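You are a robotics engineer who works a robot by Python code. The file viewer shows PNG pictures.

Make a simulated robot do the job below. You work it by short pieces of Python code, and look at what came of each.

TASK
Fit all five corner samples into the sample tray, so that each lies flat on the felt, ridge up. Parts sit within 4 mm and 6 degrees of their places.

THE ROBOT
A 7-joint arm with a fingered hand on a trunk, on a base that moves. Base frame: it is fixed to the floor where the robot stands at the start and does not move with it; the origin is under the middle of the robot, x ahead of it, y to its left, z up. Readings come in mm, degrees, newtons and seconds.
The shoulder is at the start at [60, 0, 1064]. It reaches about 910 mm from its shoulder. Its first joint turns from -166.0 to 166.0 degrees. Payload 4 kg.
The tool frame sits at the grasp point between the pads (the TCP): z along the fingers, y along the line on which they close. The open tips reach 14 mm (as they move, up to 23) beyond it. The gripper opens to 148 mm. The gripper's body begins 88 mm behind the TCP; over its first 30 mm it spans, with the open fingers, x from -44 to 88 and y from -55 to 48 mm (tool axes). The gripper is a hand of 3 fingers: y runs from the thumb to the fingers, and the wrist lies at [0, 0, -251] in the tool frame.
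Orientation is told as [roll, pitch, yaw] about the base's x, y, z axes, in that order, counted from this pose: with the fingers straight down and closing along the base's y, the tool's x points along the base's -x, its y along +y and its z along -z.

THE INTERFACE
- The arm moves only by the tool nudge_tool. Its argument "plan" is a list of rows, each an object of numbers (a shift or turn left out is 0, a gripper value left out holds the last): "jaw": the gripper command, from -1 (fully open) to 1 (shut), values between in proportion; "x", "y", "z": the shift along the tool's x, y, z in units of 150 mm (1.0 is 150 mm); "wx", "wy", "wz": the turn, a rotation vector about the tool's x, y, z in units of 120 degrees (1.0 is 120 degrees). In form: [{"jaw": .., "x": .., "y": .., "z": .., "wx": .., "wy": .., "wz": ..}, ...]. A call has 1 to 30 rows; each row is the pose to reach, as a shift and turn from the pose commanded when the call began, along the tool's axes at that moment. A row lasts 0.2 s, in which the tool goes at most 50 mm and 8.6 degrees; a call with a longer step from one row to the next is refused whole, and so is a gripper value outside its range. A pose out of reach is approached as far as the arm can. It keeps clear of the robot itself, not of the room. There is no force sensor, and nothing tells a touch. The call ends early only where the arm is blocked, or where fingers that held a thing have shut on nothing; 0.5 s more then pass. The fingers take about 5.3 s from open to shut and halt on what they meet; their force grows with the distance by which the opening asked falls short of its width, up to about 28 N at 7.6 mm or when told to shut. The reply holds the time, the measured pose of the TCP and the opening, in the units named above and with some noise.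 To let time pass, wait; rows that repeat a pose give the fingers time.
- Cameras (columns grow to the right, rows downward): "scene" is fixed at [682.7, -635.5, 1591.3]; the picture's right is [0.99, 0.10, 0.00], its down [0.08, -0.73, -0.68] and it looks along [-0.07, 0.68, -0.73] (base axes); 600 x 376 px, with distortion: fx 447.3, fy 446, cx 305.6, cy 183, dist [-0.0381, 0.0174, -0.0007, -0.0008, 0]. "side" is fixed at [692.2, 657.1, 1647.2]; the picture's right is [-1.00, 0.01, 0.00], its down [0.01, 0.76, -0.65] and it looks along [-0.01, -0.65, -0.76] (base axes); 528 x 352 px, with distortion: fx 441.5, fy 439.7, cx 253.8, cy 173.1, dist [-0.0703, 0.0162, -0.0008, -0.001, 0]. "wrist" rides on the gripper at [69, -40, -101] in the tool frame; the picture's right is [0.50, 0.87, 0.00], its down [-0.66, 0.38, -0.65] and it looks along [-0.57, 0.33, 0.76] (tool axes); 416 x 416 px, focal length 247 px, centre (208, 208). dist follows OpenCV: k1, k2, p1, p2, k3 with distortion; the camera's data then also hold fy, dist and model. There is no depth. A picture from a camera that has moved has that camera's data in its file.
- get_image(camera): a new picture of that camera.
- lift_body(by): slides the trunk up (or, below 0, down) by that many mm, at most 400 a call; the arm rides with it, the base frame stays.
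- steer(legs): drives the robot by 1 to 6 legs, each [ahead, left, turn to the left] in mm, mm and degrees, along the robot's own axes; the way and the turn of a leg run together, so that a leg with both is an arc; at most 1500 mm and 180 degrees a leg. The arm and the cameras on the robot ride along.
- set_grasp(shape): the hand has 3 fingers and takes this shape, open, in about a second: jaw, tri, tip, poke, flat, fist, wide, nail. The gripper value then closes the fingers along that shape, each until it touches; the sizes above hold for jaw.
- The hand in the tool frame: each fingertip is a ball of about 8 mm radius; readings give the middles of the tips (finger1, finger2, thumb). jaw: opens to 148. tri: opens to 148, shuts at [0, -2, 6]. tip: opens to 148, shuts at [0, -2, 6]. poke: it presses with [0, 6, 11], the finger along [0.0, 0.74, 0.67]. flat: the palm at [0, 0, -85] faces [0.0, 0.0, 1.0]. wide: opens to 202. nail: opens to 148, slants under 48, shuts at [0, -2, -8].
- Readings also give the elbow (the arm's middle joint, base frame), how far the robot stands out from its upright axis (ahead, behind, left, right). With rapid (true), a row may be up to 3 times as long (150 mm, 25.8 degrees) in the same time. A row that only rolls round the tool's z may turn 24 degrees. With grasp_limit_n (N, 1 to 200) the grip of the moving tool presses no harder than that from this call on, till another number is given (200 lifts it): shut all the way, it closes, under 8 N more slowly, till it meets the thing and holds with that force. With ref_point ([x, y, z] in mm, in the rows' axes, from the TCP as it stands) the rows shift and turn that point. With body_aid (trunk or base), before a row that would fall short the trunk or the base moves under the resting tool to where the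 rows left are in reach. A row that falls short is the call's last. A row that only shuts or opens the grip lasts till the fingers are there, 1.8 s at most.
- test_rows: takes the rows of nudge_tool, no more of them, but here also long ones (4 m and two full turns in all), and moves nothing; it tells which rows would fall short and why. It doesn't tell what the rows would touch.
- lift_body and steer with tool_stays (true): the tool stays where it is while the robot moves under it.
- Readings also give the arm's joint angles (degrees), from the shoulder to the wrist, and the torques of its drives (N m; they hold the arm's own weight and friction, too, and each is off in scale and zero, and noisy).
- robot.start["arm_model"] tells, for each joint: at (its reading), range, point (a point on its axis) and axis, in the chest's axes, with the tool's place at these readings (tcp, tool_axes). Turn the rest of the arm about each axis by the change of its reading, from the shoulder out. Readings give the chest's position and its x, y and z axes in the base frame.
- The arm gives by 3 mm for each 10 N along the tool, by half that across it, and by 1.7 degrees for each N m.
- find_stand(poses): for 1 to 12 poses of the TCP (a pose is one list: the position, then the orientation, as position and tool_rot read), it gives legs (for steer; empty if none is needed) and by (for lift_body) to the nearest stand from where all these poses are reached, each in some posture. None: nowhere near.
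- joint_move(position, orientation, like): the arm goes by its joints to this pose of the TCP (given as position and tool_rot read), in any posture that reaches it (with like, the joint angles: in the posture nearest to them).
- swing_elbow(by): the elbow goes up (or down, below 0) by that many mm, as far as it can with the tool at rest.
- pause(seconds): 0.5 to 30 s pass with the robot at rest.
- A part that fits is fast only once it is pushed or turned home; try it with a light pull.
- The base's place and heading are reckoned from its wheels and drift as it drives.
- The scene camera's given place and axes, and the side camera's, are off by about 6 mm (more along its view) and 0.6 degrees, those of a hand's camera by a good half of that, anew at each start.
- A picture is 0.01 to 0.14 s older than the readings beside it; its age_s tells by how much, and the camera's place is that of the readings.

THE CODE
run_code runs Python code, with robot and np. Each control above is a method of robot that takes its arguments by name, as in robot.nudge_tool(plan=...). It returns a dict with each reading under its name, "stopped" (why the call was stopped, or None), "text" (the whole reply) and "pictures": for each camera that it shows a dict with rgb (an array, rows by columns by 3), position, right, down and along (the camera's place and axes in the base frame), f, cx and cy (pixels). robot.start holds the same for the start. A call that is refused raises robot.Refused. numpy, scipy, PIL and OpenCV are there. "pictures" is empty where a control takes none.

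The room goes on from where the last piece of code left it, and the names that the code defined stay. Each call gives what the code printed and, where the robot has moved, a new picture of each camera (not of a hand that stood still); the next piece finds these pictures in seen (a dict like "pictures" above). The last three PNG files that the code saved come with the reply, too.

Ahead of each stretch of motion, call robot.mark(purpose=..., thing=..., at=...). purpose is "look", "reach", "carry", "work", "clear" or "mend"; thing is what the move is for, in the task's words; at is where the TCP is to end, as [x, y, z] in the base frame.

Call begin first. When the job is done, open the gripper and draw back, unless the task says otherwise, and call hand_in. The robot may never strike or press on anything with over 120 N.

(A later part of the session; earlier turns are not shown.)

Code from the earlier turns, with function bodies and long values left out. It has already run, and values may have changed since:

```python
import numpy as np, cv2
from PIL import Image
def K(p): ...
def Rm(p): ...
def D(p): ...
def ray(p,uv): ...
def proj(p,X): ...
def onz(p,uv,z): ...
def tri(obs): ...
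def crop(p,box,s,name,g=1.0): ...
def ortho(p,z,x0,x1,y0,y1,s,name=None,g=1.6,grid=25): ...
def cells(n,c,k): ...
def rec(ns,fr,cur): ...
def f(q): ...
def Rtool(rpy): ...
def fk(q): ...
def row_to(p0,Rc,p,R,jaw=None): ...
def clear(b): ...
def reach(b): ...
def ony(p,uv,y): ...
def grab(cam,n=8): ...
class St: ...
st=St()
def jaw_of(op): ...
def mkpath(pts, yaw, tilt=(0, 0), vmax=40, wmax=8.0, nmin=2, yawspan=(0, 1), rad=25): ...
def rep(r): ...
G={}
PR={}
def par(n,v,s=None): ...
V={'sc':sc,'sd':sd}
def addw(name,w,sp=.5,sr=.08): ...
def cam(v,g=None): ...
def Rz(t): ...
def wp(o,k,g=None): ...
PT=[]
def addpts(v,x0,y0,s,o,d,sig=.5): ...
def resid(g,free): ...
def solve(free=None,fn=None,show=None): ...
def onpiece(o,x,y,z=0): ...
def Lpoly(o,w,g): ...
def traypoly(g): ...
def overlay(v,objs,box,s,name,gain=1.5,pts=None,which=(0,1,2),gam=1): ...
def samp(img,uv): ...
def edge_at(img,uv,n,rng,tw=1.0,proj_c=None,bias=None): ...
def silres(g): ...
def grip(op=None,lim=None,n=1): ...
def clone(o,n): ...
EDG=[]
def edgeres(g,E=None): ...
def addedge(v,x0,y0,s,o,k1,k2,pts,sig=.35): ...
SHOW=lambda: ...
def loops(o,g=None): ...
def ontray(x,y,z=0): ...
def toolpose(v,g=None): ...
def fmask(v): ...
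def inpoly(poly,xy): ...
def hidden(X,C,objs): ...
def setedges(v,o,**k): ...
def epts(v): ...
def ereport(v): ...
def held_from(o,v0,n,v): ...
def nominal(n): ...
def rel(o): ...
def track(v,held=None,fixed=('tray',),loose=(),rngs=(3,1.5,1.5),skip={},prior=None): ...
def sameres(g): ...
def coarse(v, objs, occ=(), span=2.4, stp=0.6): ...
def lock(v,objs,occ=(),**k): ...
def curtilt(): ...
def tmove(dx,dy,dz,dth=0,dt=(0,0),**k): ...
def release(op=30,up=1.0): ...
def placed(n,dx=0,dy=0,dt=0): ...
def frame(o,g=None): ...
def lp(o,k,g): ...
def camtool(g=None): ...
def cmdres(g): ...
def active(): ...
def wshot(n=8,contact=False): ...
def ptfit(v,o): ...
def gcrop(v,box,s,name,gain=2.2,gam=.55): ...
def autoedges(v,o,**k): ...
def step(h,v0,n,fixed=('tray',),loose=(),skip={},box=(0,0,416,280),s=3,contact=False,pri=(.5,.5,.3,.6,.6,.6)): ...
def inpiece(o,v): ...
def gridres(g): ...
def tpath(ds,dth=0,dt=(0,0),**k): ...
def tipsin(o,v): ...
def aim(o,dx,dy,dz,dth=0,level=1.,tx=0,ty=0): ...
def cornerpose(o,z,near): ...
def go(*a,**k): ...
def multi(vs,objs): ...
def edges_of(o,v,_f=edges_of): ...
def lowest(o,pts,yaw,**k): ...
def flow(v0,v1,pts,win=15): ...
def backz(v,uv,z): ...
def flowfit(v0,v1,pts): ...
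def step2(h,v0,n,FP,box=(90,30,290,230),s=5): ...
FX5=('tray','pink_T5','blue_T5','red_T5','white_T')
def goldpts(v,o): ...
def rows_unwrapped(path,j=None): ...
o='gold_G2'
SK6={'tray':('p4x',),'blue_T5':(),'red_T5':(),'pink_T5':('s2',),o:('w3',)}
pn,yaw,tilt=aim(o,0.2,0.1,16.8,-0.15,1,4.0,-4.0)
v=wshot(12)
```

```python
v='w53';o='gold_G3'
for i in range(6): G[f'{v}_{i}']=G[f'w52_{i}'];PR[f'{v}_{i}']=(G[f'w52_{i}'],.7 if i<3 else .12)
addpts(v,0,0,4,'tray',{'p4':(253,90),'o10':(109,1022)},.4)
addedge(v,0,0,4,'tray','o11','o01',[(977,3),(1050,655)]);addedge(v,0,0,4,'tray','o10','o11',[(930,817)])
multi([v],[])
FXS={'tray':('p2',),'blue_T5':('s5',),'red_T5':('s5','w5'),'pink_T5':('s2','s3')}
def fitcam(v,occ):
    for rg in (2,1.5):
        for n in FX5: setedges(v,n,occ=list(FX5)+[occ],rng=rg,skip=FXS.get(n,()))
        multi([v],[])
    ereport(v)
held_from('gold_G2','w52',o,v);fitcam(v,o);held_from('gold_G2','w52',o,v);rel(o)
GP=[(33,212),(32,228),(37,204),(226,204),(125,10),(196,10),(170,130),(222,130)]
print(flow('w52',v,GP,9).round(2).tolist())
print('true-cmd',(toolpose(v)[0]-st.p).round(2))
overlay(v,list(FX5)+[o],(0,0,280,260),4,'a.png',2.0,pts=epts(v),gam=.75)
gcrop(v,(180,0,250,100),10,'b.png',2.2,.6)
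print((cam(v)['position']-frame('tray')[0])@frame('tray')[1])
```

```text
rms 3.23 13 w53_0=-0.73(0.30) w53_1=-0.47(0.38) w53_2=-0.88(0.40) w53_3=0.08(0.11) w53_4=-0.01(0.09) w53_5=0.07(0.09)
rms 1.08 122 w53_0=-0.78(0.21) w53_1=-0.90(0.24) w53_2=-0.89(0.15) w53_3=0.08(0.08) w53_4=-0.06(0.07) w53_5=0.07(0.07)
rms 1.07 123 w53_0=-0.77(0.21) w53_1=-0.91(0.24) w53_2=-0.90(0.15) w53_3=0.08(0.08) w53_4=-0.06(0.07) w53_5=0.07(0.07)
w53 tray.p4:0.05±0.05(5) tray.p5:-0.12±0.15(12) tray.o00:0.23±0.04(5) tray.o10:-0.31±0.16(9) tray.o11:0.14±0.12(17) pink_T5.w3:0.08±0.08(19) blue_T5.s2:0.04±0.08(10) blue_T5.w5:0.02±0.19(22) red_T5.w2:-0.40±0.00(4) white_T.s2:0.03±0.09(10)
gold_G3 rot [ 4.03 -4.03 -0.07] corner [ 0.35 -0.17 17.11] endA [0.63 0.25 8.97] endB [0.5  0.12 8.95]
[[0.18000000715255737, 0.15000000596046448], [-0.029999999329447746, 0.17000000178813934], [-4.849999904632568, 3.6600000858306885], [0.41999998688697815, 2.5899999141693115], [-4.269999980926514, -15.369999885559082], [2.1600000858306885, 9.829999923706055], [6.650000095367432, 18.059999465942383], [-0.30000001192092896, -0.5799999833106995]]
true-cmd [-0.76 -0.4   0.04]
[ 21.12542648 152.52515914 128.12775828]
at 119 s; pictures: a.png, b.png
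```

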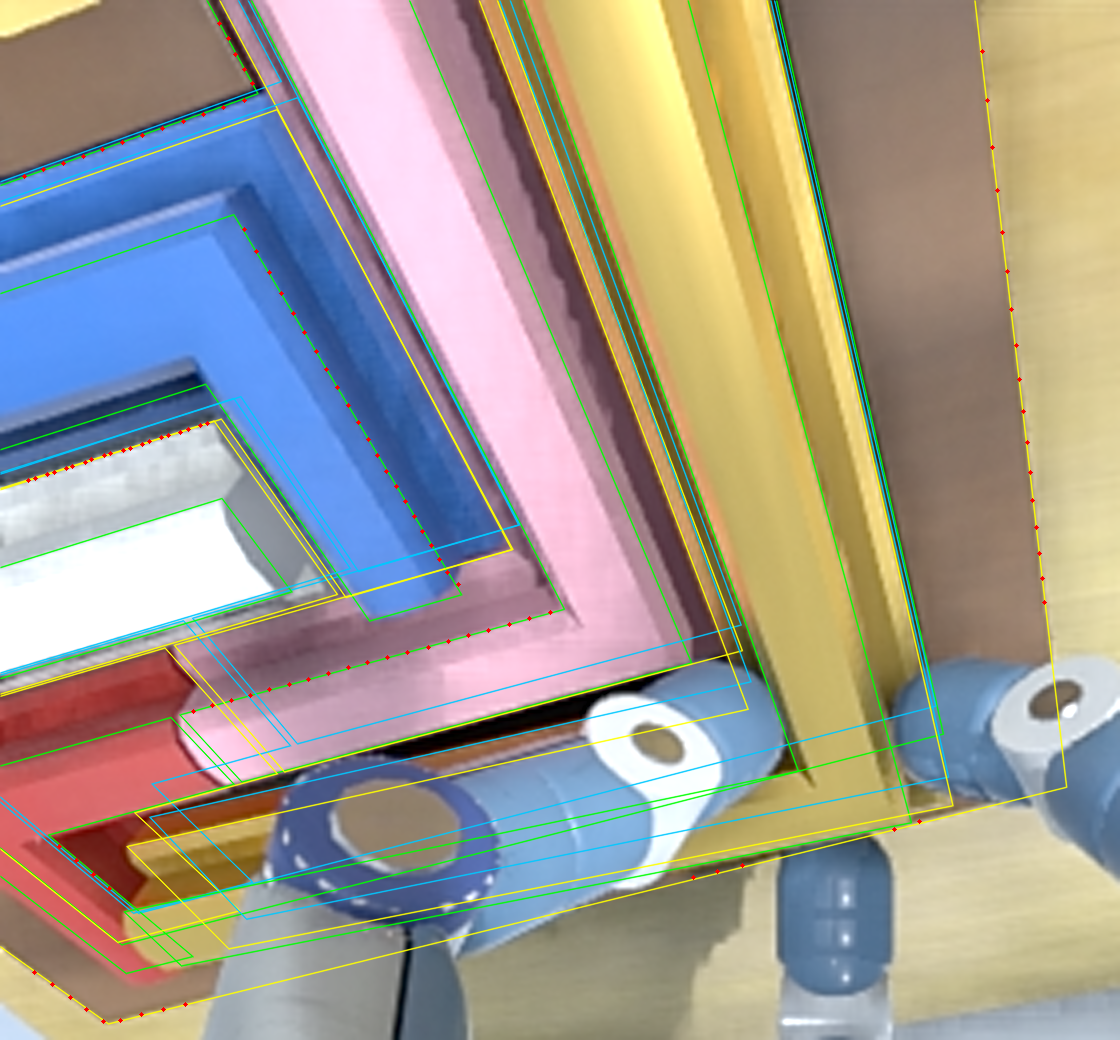

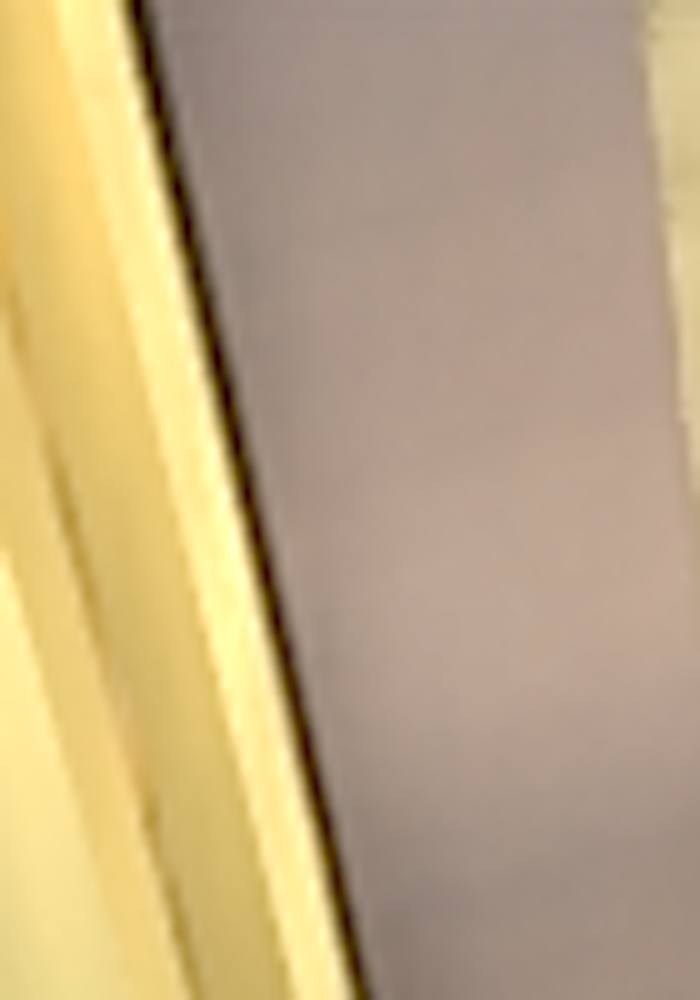

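```python
v='w53'
addedge(v,180,0,10,'tray','p2','p3',[(148,5),(205,250),(262,500),(319,750),(374,995)],.25)
def fit_tray_only(v,show=True):
    E=[e for e in EDG if e[0]==v and e[1]=='tray'];Pp=[p for p in PT if p[0]==v and p[1]=='tray']
    solve([f'{v}_{i}' for i in range(6)],lambda g:np.concatenate([edgeres(g,E)]+[(proj(cam(v,g),wp(o,k,g))[0]-uv)/s for _,o,k,uv,s in Pp]));ereport(v)
    print([(k,(proj(cam(v),wp(o,k))[0]-uv).round(2).tolist()) for _,o,k,uv,s in Pp])
fit_tray_only(v);held_from('gold_G2','w52','gold_G3',v);rel('gold_G3')
addedge(v,180,0,10,'gold_G3','f0','f1',[(122,5),(180,250),(238,500),(296,750),(352,995)],.25)
addedge(v,0,0,4,'gold_G3','s2','s3',[(479,3),(727,662)],.4)
addpts(v,0,180,11,'gold_G3',{'f4':(413,266),'s4':(352,345),'w4':(340,530)},.4)
addpts(v,100,105,7,'gold_G3',{'w0':(888,702),'s0':(965,668)},.6)
for k,sg in zip('xyztab',(.5,.5,.3,.4,.3,.3)): PR['gold_G3'+k]=(G['gold_G3'+k],sg)
E=[e for e in EDG if e[0]==v and e[1]=='gold_G3'];Pp=[p for p in PT if p[0]==v and p[1]=='gold_G3']
solve(['gold_G3'+k for k in 'xyztab'],lambda g:np.concatenate([edgeres(g,E)]+[(proj(cam(v,g),wp(o,k,g))[0]-uv)/s for _,o,k,uv,s in Pp]));ereport(v);rel('gold_G3')
print({k:round(G[k],2) for k in G if not any(k.startswith(s) for s in ('w','pink','blue','red','gold'))})
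```

```text
rms 1.53 63 w53_0=-1.04(0.20) w53_1=-1.04(0.28) w53_2=-0.86(0.16) w53_3=0.14(0.09) w53_4=-0.08(0.07) w53_5=0.05(0.08)
w53 tray.p4:0.40±0.05(5) tray.p5:-0.11±0.15(12) tray.o00:0.35±0.04(5) tray.o10:-0.34±0.15(9) tray.o11:-0.31±0.10(17) pink_T5.w3:0.18±0.08(19) blue_T5.s2:-0.04±0.08(10) blue_T5.w5:-0.29±0.18(22) red_T5.w2:-0.54±0.00(4) white_T.s2:0.11±0.09(10) tray.p2:0.20±0.09(5)
[('p4', [-49.8, -93.36]), ('o10', [-0.02, 0.36])]
gold_G3 rot [ 4.05 -4.09 -0.07] corner [ 0.34 -0.38 17.07] endA [0.64 0.05 8.81] endB [ 0.5  -0.09  8.88]
rms 0.54 23 gold_G3x=1055.82(0.25) gold_G3y=31.44(0.08) gold_G3z=778.38(0.23) gold_G3t=-171.00(0.09) gold_G3a=-4.05(0.12) gold_G3b=4.12(0.25)
w53 tray.p4:0.40±0.05(5) tray.p5:-0.11±0.15(12) tray.o00:0.35±0.04(5) tray.o10:-0.34±0.15(9) tray.o11:-0.31±0.10(17) pink_T5.w3:0.18±0.08(19) blue_T5.s2:-0.04±0.08(10) blue_T5.w5:-0.29±0.18(22) red_T5.w2:-0.54±0.00(4) white_T.s2:0.11±0.09(10) tray.p2:0.20±0.09(5) gold_G3.f0:0.03±0.07(5) gold_G3.s2:0.22±0.34(2)
gold_G3 rot [ 4.05 -4.12 -0.  ] corner [ 0.24 -0.45 16.94] endA [ 0.54 -0.14  8.62] endB [ 0.53 -0.16  8.75]
{'c': 25.88, 'hb': 7.13, 'ht': 18.14, 'zt': 750.32, 'tx': 962.43, 'ty': -127.46, 'tth': 9.01, 'W': 130.23, 'H': 156.12, 'rim': 19.34, 'zr': 769.17, 'dep': 7.74, 'bx': 25.91, 'by0': 26.81, 'by1': 103.52, 'sc0': 6.8, 'sc1': 0.94, 'sc2': -1.34, 'sc3': 0.65, 'sc4': 0.49, 'sc5': 0.71, 'sd0': -7.05, 'sd1': -1.15, 'sd2': 0.61, 'sd3': 0.06, 'sd4': 0.41, 'sd5': 0.78, 'rv': 8.41, 'hw': 16.0, 'pz': 0.77, 'hv': 8.16, 'cb0': -0.78, 'cb1': -0.08, 'cb2': -0.53, 'e': 0.86}
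at 119 s; pictures: none, as the robot has not moved
```

```python
PT[:]=[(p[0],p[1],'p5',p[3],p[4]) if (p[0] in('w52','w53') and p[2]=='p4') else p for p in PT]
fit_tray_only(v)
def fitheld(v,o):
    E=[e for e in EDG if e[0]==v and e[1]==o];Pp=[p for p in PT if p[0]==v and p[1]==o]
    solve([o+k for k in 'xyztab'],lambda g:np.concatenate([edgeres(g,E)]+[(proj(cam(v,g),wp(o,k,g))[0]-uv)/s for _,o,k,uv,s in Pp]));rel(o)
fitheld(v,'gold_G3');print('true-cmd',(toolpose(v)[0]-st.p).round(2))
```

```text
rms 0.64 63 w53_0=-1.00(0.20) w53_1=-1.09(0.27) w53_2=-0.75(0.15) w53_3=0.16(0.08) w53_4=-0.06(0.07) w53_5=0.03(0.08)
w53 tray.p4:0.25±0.05(5) tray.p5:-0.32±0.17(12) tray.o00:0.33±0.04(5) tray.o10:-0.34±0.14(9) tray.o11:-0.35±0.10(17) pink_T5.w3:0.14±0.09(19) blue_T5.s2:0.04±0.08(10) blue_T5.w5:-0.20±0.19(22) red_T5.w2:-0.48±0.01(4) white_T.s2:0.03±0.10(10) tray.p2:0.21±0.07(5) gold_G3.f0:0.05±0.06(5) gold_G3.s2:0.16±0.40(2)
[('p5', [1.21, 0.54]), ('o10', [-0.01, 0.38])]
rms 0.55 23 gold_G3x=1055.87(0.25) gold_G3y=31.44(0.08) gold_G3z=778.36(0.23) gold_G3t=-171.01(0.09) gold_G3a=-4.06(0.12) gold_G3b=4.14(0.25)
gold_G3 rot [ 4.06 -4.14 -0.02] corner [ 0.29 -0.45 16.92] endA [ 0.59 -0.12  8.55] endB [ 0.55 -0.16  8.71]
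true-cmd [-0.67 -0.63 -0.08]
at 119 s; pictures: none, as the robot has not moved
```

```python
tpath([(-0.25,0.52,-0.3),(-0.25,0.52,-2.8)],dth=-0.04,vmax=1.2)
def gstep(h,v0,n,contact=False):
    v=wshot(12,contact)
    for i in range(6): G[f'{v}_{i}']=G[f'{v0}_{i}'];PR[f'{v}_{i}']=(G[f'{v0}_{i}'],1.0 if i<3 else .12)
    held_from(h,v0,n,v)
    for rg in (4,2,1.5):
        for m in FX5: setedges(v,m,occ=list(FX5)+[n],rng=rg,skip=FXS.get(m,()))
        if rg>2: EDG[:]=[e for e in EDG if e[0]!=v or (e[1]=='tray' and e[2][0]=='o')]
        multi([v],[])
    ereport(v);held_from(h,v0,n,v);rel(n);print('true-cmd',(toolpose(v)[0]-st.p).round(2))
    print('leg B end flow',flow(v0,v,[(38,213),(40,226)],9).round(2).tolist())
    a=np.hstack([gcrop(v,(180,0,250,75),10,None,2.2,.6),gcrop(v,(10,180,80,255),10,None,2.2,.7)]);Image.fromarray(a).save('a.png')
    gcrop(v,(0,0,280,270),4,'b.png',2.2,.7);overlay(v,list(FX5)+[n],(0,0,280,270),4,'c.png',2.0,pts=epts(v),gam=.75);return v
v=gstep('gold_G3','w53','gold_G4')
```

```text
t 120.4 pos [1052.9, 27.3, 798.2] err [ 0.9 -0.5  0.3] rot [6.2, -0.6, -35.5] rerr [ 0.18 -0.06  0.12] open 14.7 
 tips [[15.0, 9.3, 6.7], [-16.9, 8.8, 6.4], [0.2, -17.1, 6.8]] 
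 q [31.3, 64.4, -34.7, 88.5, 54.3, 47.8, -146.4] tau [0.49, -18.29, -3.84, -3.03, 0.03, 0.13, -0.07] chest [678.3, 427.9, 1148.1] None
w54 cam-cmd [0.53 0.12 0.21] [ 0.23 -0.01  0.1 ]
rms 0.67 45 w54_0=-0.35(0.34) w54_1=-1.17(0.40) w54_2=-1.04(0.43) w54_3=0.16(0.11) w54_4=-0.07(0.10) w54_5=0.01(0.10)
rms 0.54 128 w54_0=-0.51(0.21) w54_1=-1.69(0.25) w54_2=-0.98(0.15) w54_3=0.27(0.09) w54_4=-0.03(0.08) w54_5=-0.12(0.08)
rms 0.51 126 w54_0=-0.47(0.21) w54_1=-1.65(0.25) w54_2=-1.15(0.15) w54_3=0.22(0.08) w54_4=-0.03(0.08) w54_5=-0.09(0.08)
w54 tray.p4:-0.10±0.03(6) tray.p5:0.46±0.90(11) tray.o00:-0.12±0.05(5) tray.o10:-0.20±0.31(17) tray.o11:-0.13±0.12(17) pink_T5.w3:-0.04±0.11(18) blue_T5.s2:0.31±0.07(10) blue_T5.w5:0.04±0.31(22) red_T5.w2:-0.15±0.11(5) white_T.s2:-0.23±0.12(9)
gold_G4 rot [ 4.22 -4.25 -0.02] corner [-0.47  0.51 14.33] endA [-0.15  0.87  5.73] endB [-0.2   0.82  5.81]
true-cmd [-1.28 -0.34  0.11]
leg B end flow [[0.8299999833106995, 0.38999998569488525], [0.44999998807907104, 0.25999999046325684]]
at 120 s; pictures: scene, wrist, side, a.png, b.png, c.png
```

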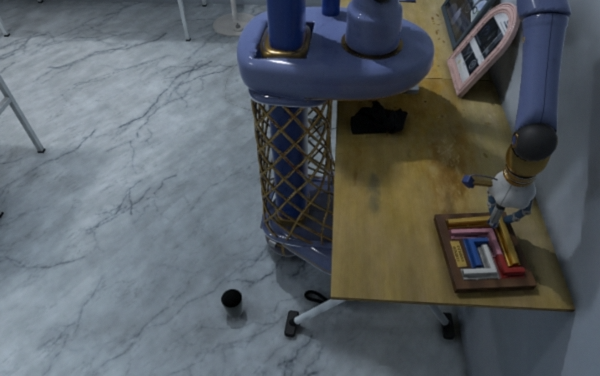

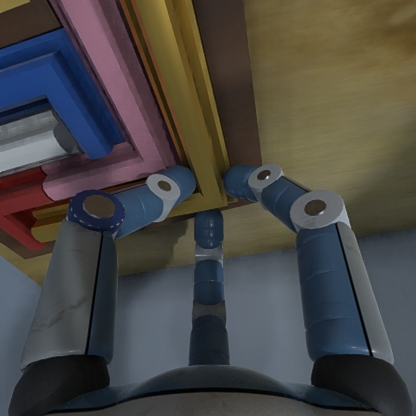

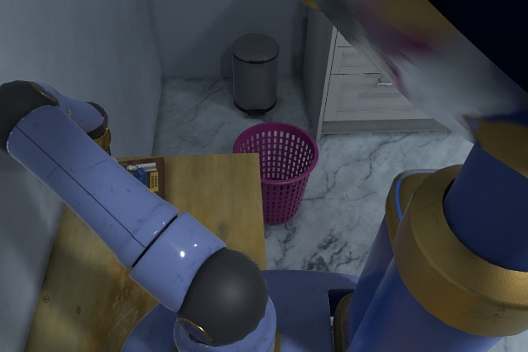

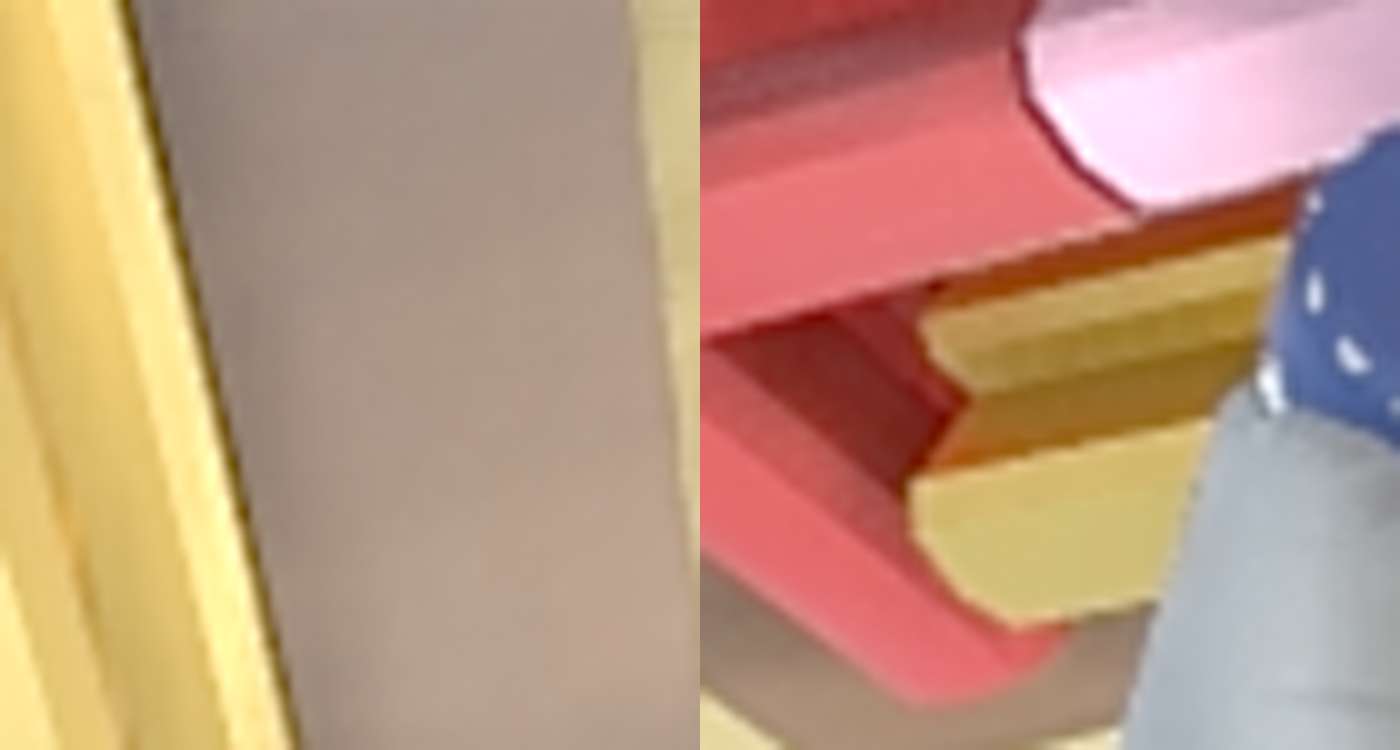

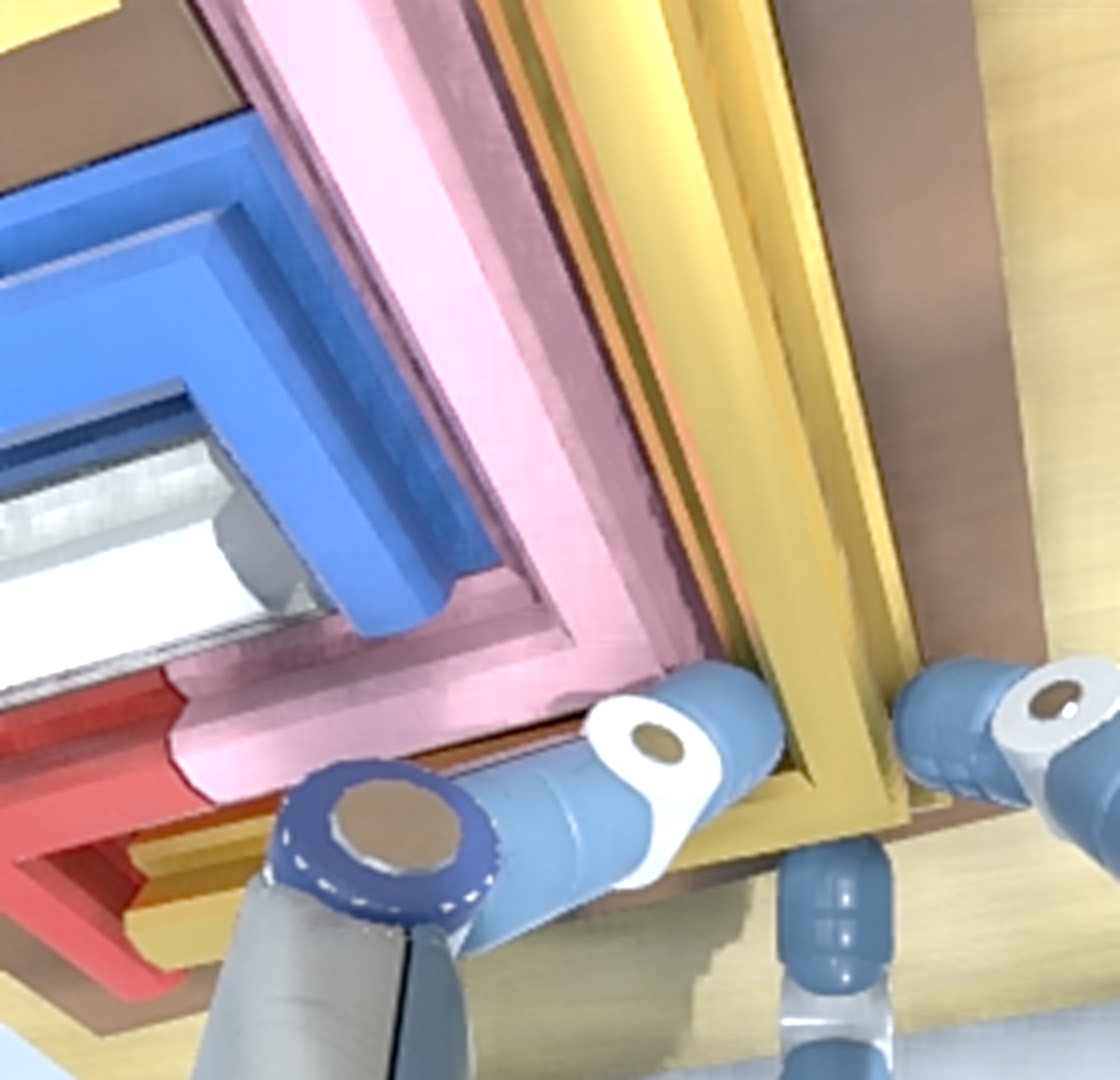

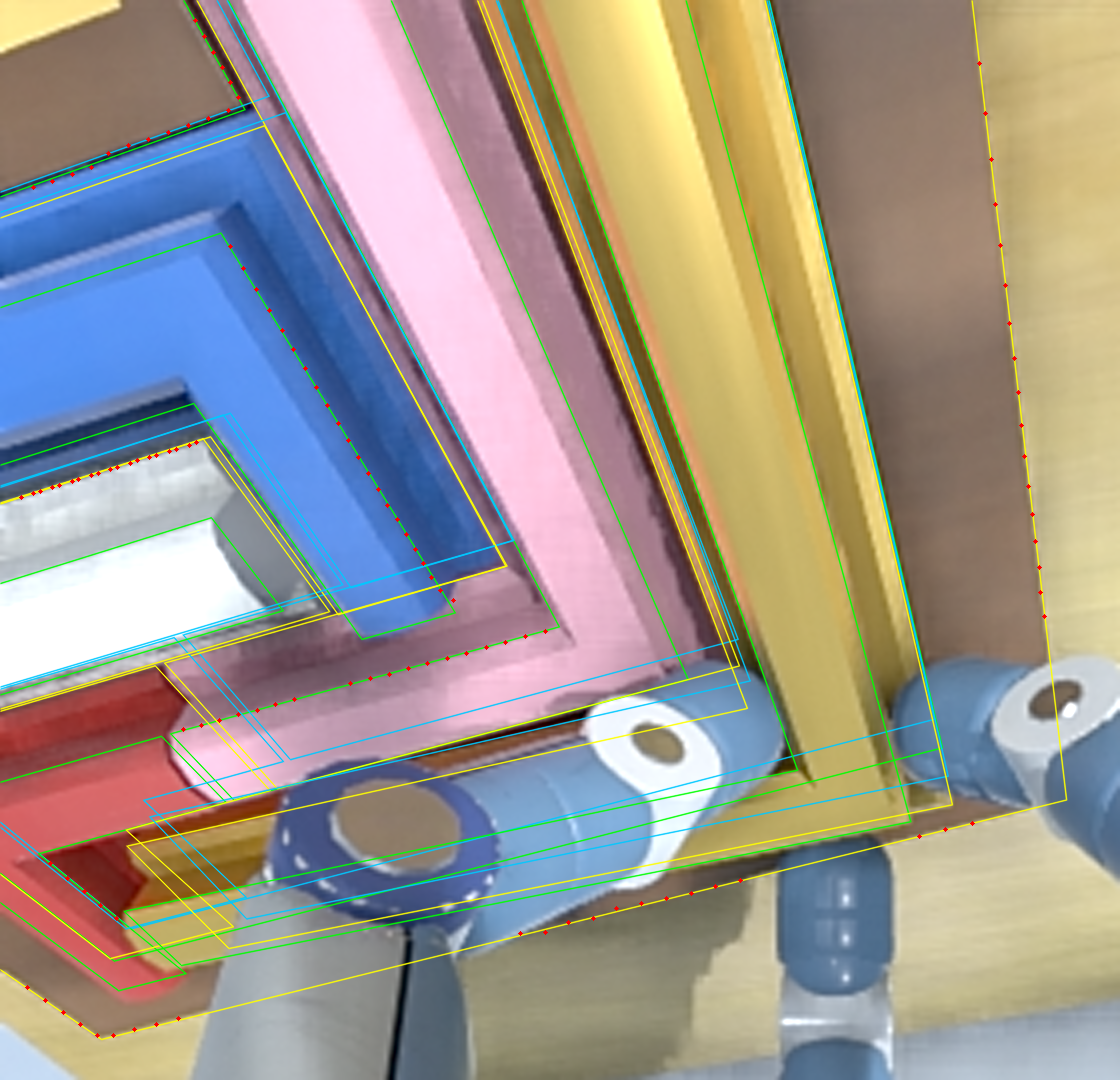

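```python
tpath([(0.1,-0.15,-1.6)],vmax=1.2)
v=gstep('gold_G4','w54','gold_G5',True)
print(flow('w54',v,[(99,206),(164,185),(264,174),(38,213),(200,195)],13).round(2).tolist())
```

```text
t 121.4 pos [1052.1, 27.1, 798.1] err [-0.  -0.5  1.8] rot [6.2, -0.5, -35.5] rerr [0.24 0.02 0.12] open 14.7 
 tips [[15.0, 9.3, 6.7], [-16.9, 8.8, 6.4], [0.2, -17.1, 6.8]] 
 q [31.4, 64.5, -34.6, 88.4, 54.3, 47.8, -146.3] tau [0.8, -17.85, -3.95, -3.07, 0.01, 0.11, -0.05] chest [678.4, 427.9, 1148.1] None
w55 cam-cmd [-0.03 -0.01  1.08] [0.16 0.01 0.07]
rms 0.64 45 w55_0=-0.22(0.34) w55_1=-1.61(0.40) w55_2=-0.44(0.43) w55_3=0.23(0.11) w55_4=-0.08(0.10) w55_5=-0.07(0.09)
rms 0.57 125 w55_0=-0.40(0.21) w55_1=-1.79(0.25) w55_2=-0.42(0.15) w55_3=0.26(0.08) w55_4=-0.07(0.08) w55_5=-0.18(0.08)
rms 0.44 124 w55_0=-0.35(0.21) w55_1=-1.81(0.25) w55_2=-0.68(0.15) w55_3=0.22(0.08) w55_4=-0.09(0.08) w55_5=-0.10(0.08)
w55 tray.p4:-0.07±0.03(6) tray.p5:0.19±0.84(11) tray.o00:0.04±0.10(5) tray.o10:-0.12±0.46(18) tray.o11:0.01±0.08(16) pink_T5.w3:0.06±0.12(16) blue_T5.s2:0.09±0.06(9) blue_T5.w5:-0.03±0.21(22) red_T5.w2:-0.08±0.42(6) white_T.s2:-0.05±0.10(9)
gold_G5 rot [ 4.2  -4.23 -0.02] corner [-0.51  0.49 13.59] endA [-0.19  0.84  5.02] endB [-0.23  0.8   5.1 ]
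true-cmd [-1.43 -0.22  0.97]
leg B end flow [[0.0, -0.009999999776482582], [-0.41999998688697815, -0.09000000357627869]]
[[0.7799999713897705, -0.14000000059604645], [0.019999999552965164, -0.009999999776482582], [-0.0, 0.07999999821186066], [0.1899999976158142, 0.28999999165534973], [-0.03999999910593033, -0.029999999329447746]]
at 121 s; pictures: scene, wrist, side, a.png, b.png, c.png
```

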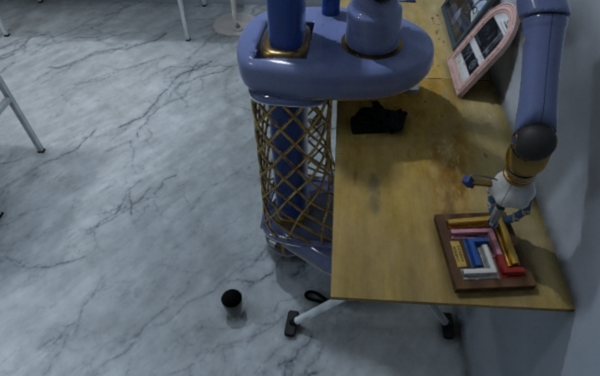

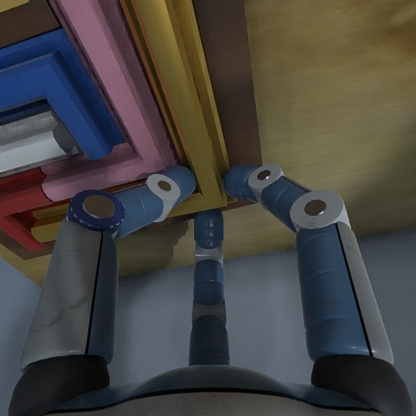

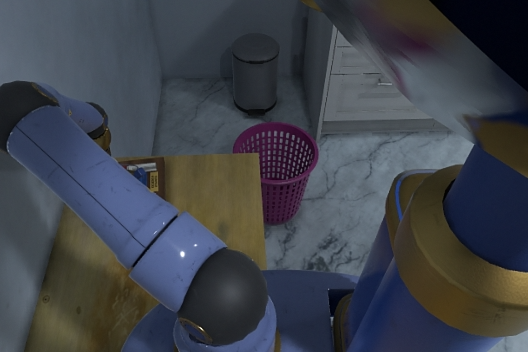

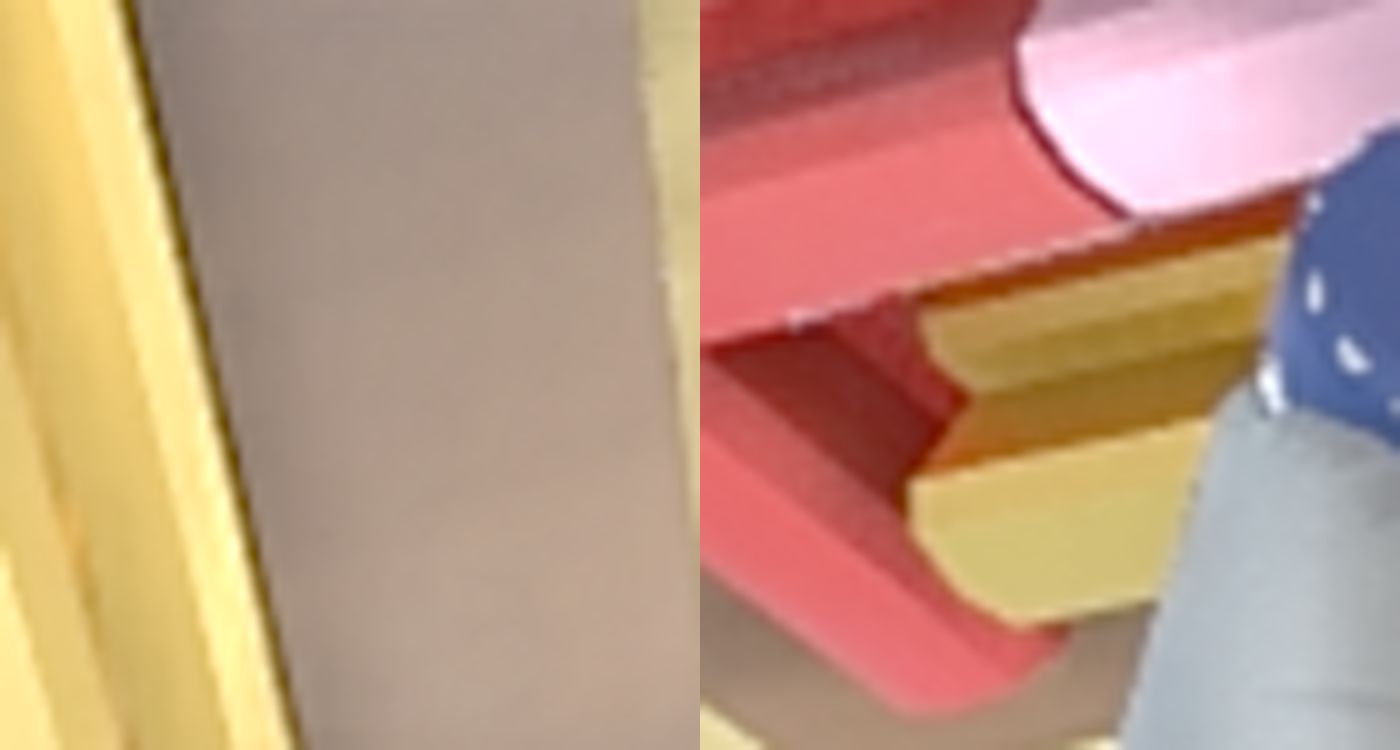

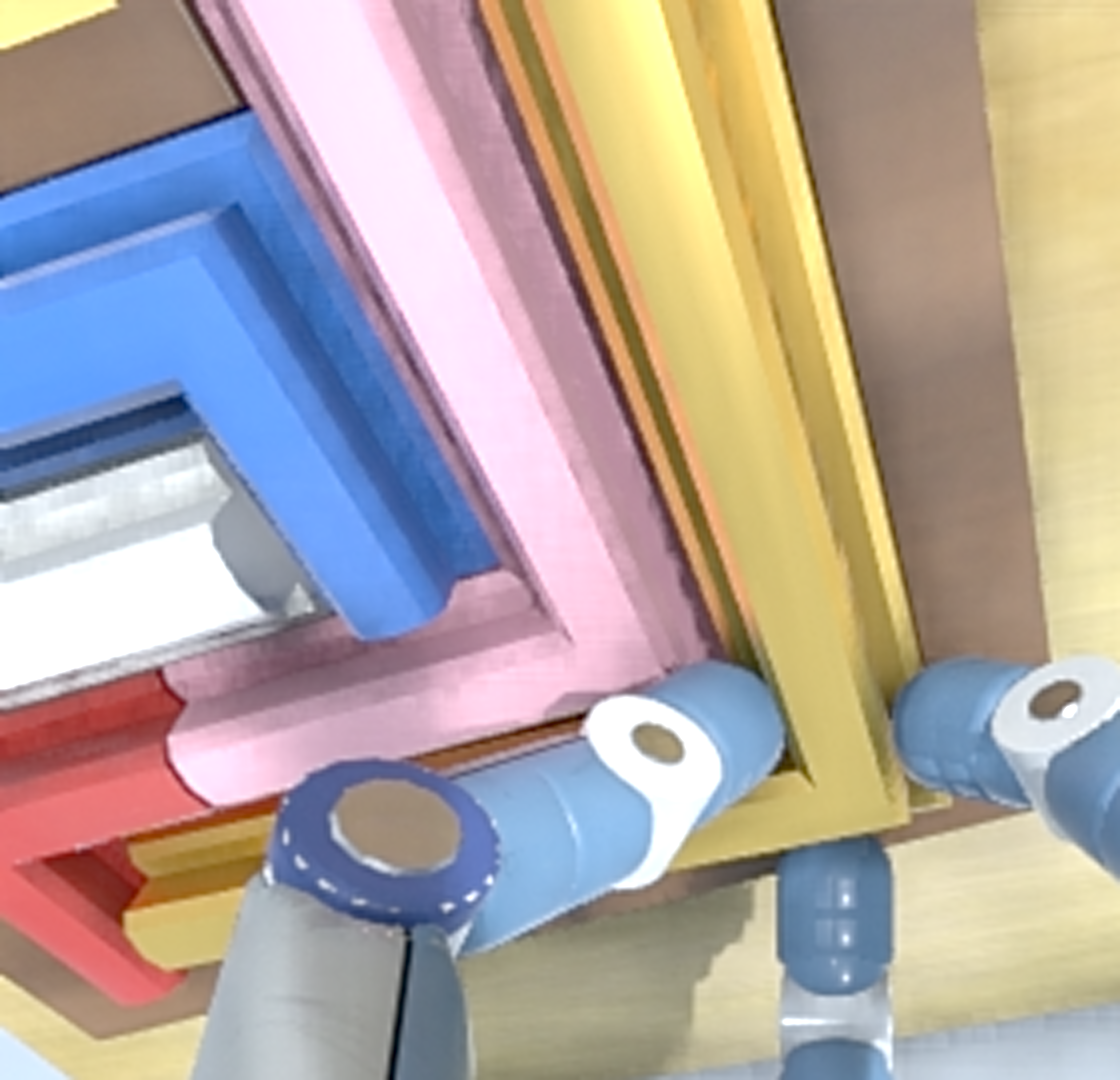

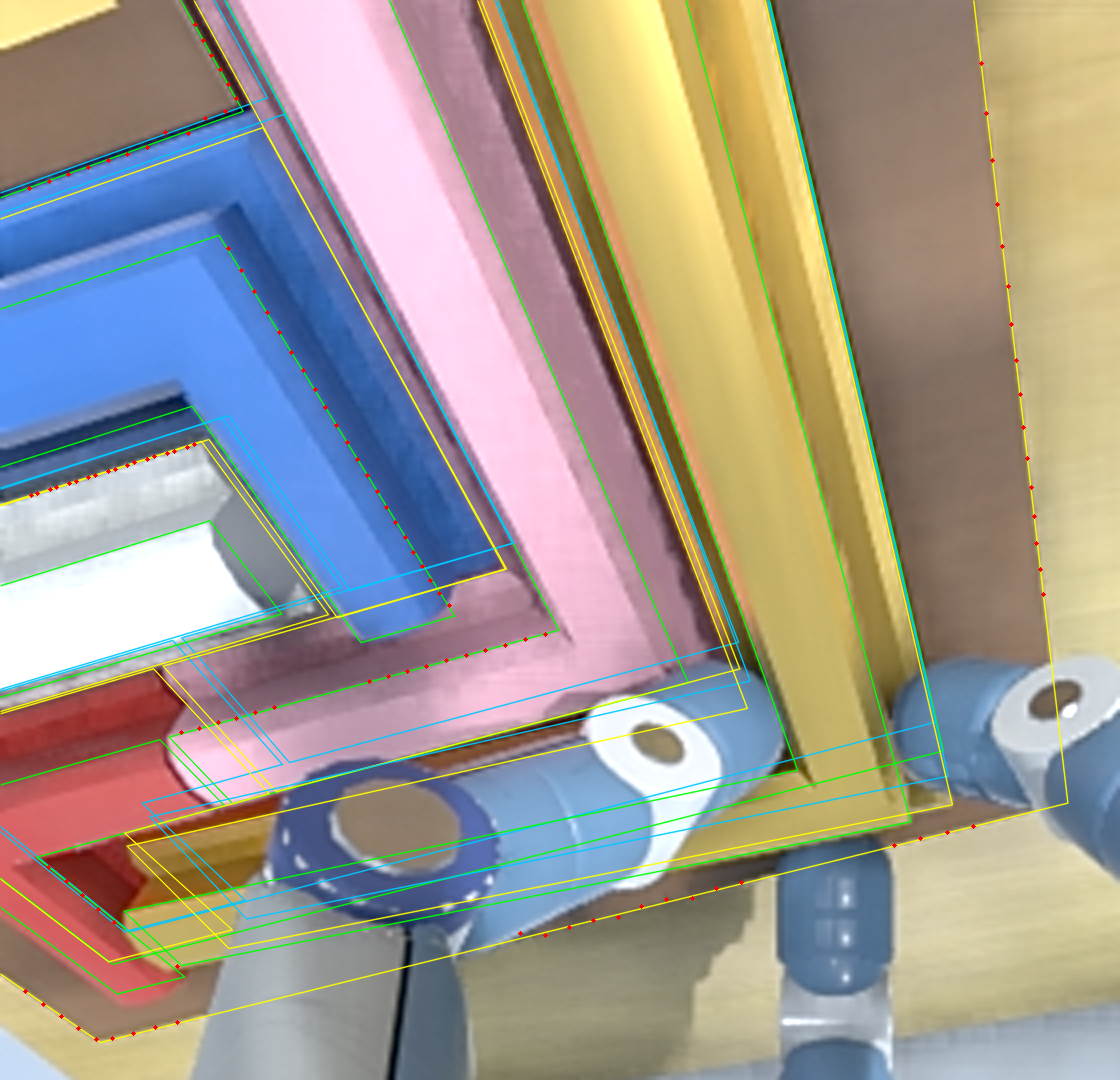

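```python
robot.mark(purpose='clear',thing='gold corner sample',at=[float(x) for x in st.p+[0,0,2]])
release(25,2.0)
v=wshot(12,True)
for i in range(6): G[f'{v}_{i}']=G[f'w55_{i}'];PR[f'{v}_{i}']=(G[f'w55_{i}'],1.0 if i<3 else .12)
placed('gold_T')
for rg in (4,2):
    setedges(v,'tray',occ=list(FX5)+['gold_T'],rng=rg,skip=('p2',));multi([v],[])
gcrop(v,(0,0,280,270),4,'a.png',2.2,.7);overlay(v,list(FX5)+['gold_T'],(0,0,280,270),4,'b.png',2.0,pts=epts(v),gam=.75)
```

```text
t 122.8 pos [1052.4, 27.3, 798.7] err [ 0.3 -0.3  0.4] rot [6.1, -0.6, -35.5] rerr [ 0.1  -0.    0.12] open 24.4 
 tips [[17.3, 10.1, 6.2], [-17.4, 9.8, 5.4], [0.5, -21.4, 6.5]] 
 q [31.3, 64.4, -34.7, 88.5, 54.3, 47.8, -146.2] tau [0.35, -17.69, -4.07, -2.93, -0.03, 0.13, -0.03] chest [678.3, 427.9, 1148.1] None
w56 cam-cmd [-1.08 -0.02  0.03] [0.1  0.05 0.07]
rms 0.46 62 w56_0=-0.66(0.23) w56_1=-1.36(0.30) w56_2=-0.70(0.16) w56_3=0.23(0.09) w56_4=-0.14(0.08) w56_5=-0.10(0.09)
rms 0.3 61 w56_0=-0.61(0.23) w56_1=-1.44(0.30) w56_2=-0.66(0.16) w56_3=0.26(0.09) w56_4=-0.12(0.08) w56_5=-0.11(0.09)
at 123 s; pictures: scene, wrist, side, a.png, b.png
```

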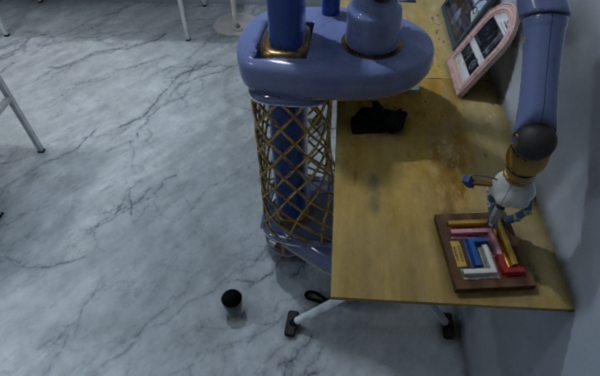

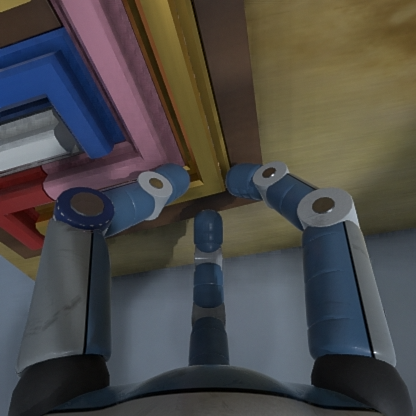

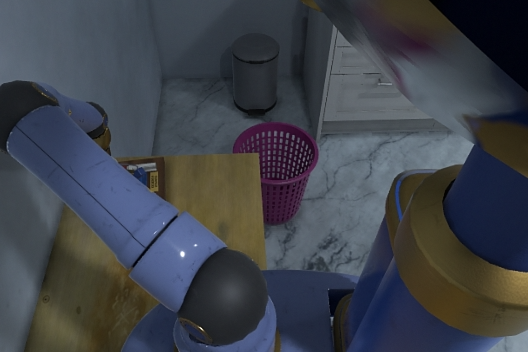

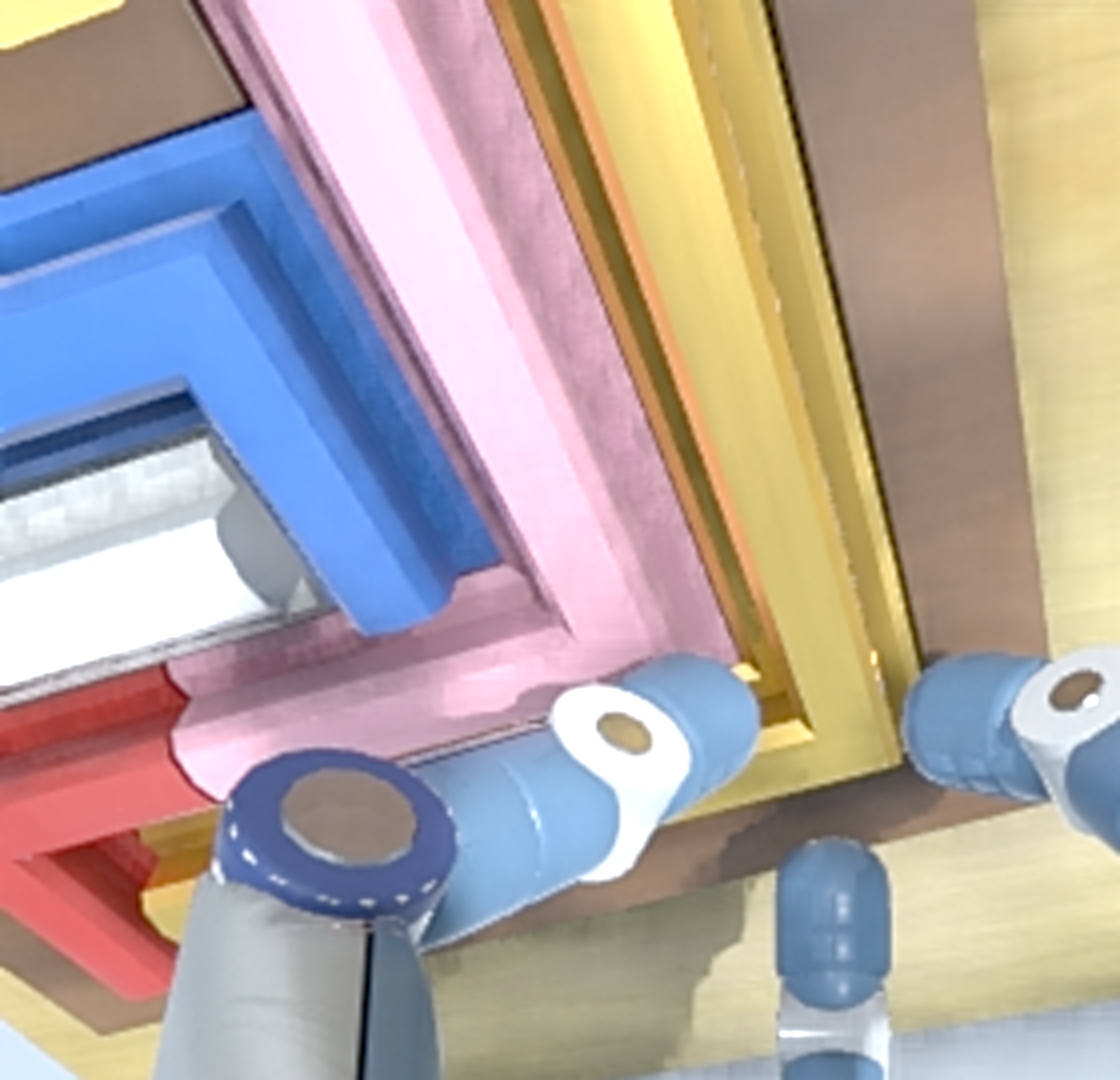

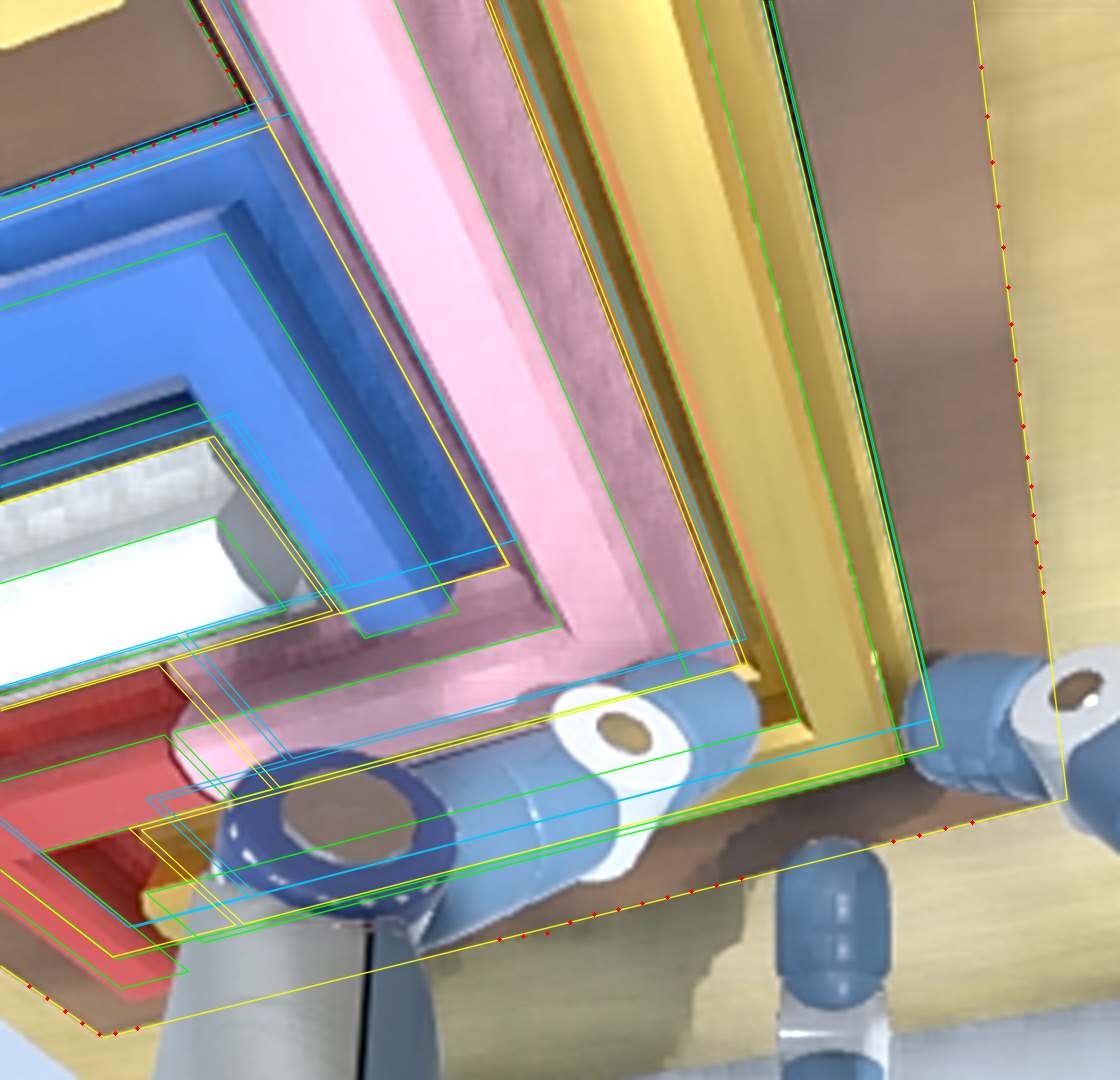

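```python
pe=ontray(48,84);pe[2]=905
robot.mark(purpose='clear',thing='gold corner sample',at=[float(x) for x in pe])
print(jaw_of(148))
if go([st.p+[0,0,45],pe],st.yaw,test=True):
    path=mkpath([st.p+[0,0,45],pe],st.yaw,vmax=18,rad=30)
    r=robot.nudge_tool(plan=[row_to(st.p,st.R,p,R,st.jaw if i<1 else -1.0) for i,(p,R,y) in enumerate(path)])
    st.p,st.R,st.yaw=path[-1];st.jaw=-1.0;rep(r)
```

```text
-1.0
6 every row is in reach
fingertips at the last pose, as now bent (base frame): [[988.0, -19.0, 900.0], [1016.0, -39.0, 900.0], [984.0, -54.0, 899.0]]
t 125.3 pos [995.9, -37.3, 904.7] err [-0.8 -0.3 -0.3] rot [0.2, -0.1, -35.6] rerr [ 0.1  -0.2  -0.01] open 145.0 
 tips [[71.3, 41.4, 6.2], [-71.3, 40.9, 6.5], [-0.5, -81.8, 5.7]] 
 q [33.0, 56.0, -44.3, 86.3, 44.3, 56.3, -144.7] tau [0.46, -16.83, -4.3, -4.04, -0.09, -0.01, -0.04] chest [679.5, 427.2, 1147.6] None
at 125 s; pictures: scene, wrist, side
```

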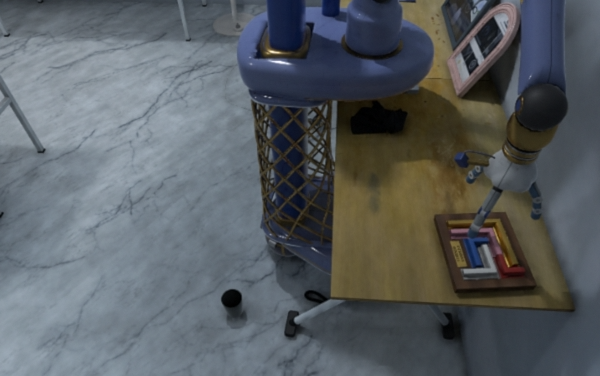

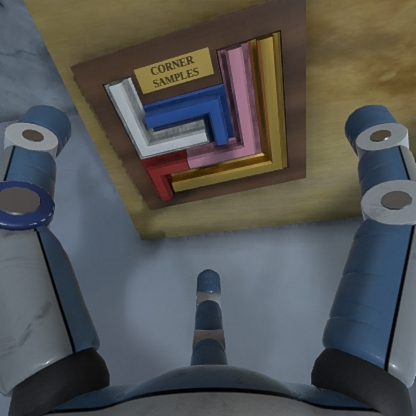

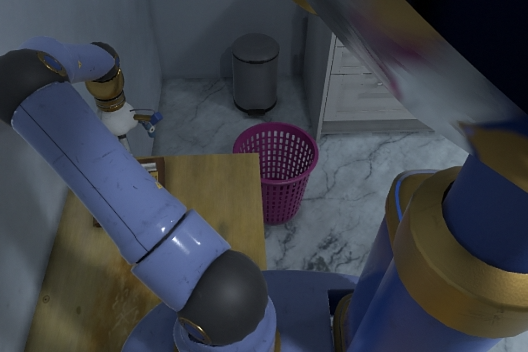

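```python
v=wshot(16);ALL=list(FX5)+['gold_T'];lock(v,ALL)
for rg in (3,2):
    setedges(v,'tray',occ=ALL,rng=rg);EDG[:]=[e for e in EDG if e[0]!=v or e[2][0]=='o'];multi([v],[])
ereport(v)
gcrop(v,(90,20,300,215),5,'a.png',2.0,.7);overlay(v,ALL,(90,20,300,215),5,'b.png',1.9,gam=.75,which=(0,2))
s=grab('scene',12);V['tmp']=s;gcrop('tmp',(425,200,545,300),8,'c.png',2.2,.75);del V['tmp']
```

```text
w57 cam-cmd [ 0.23 -0.74  0.7 ] [ 0.11 -0.32 -0.06]
coarse [ 0.  -0.6 -2.4]
rms 0.56 135 w57_0=-0.00(0.45) w57_1=-0.73(0.44) w57_2=-0.20(0.28) w57_3=-0.08(0.09) w57_4=-0.08(0.09) w57_5=0.06(0.09)
rms 0.49 135 w57_0=0.17(0.45) w57_1=-0.57(0.44) w57_2=0.09(0.28) w57_3=-0.07(0.09) w57_4=-0.03(0.09) w57_5=-0.00(0.09)
w57 tray.o00:0.17±1.01(30) tray.o10:-0.00±0.09(31) tray.o11:0.03±0.15(35) tray.o01:-0.01±0.67(33)
at 125 s; pictures: a.png, b.png, c.png
```

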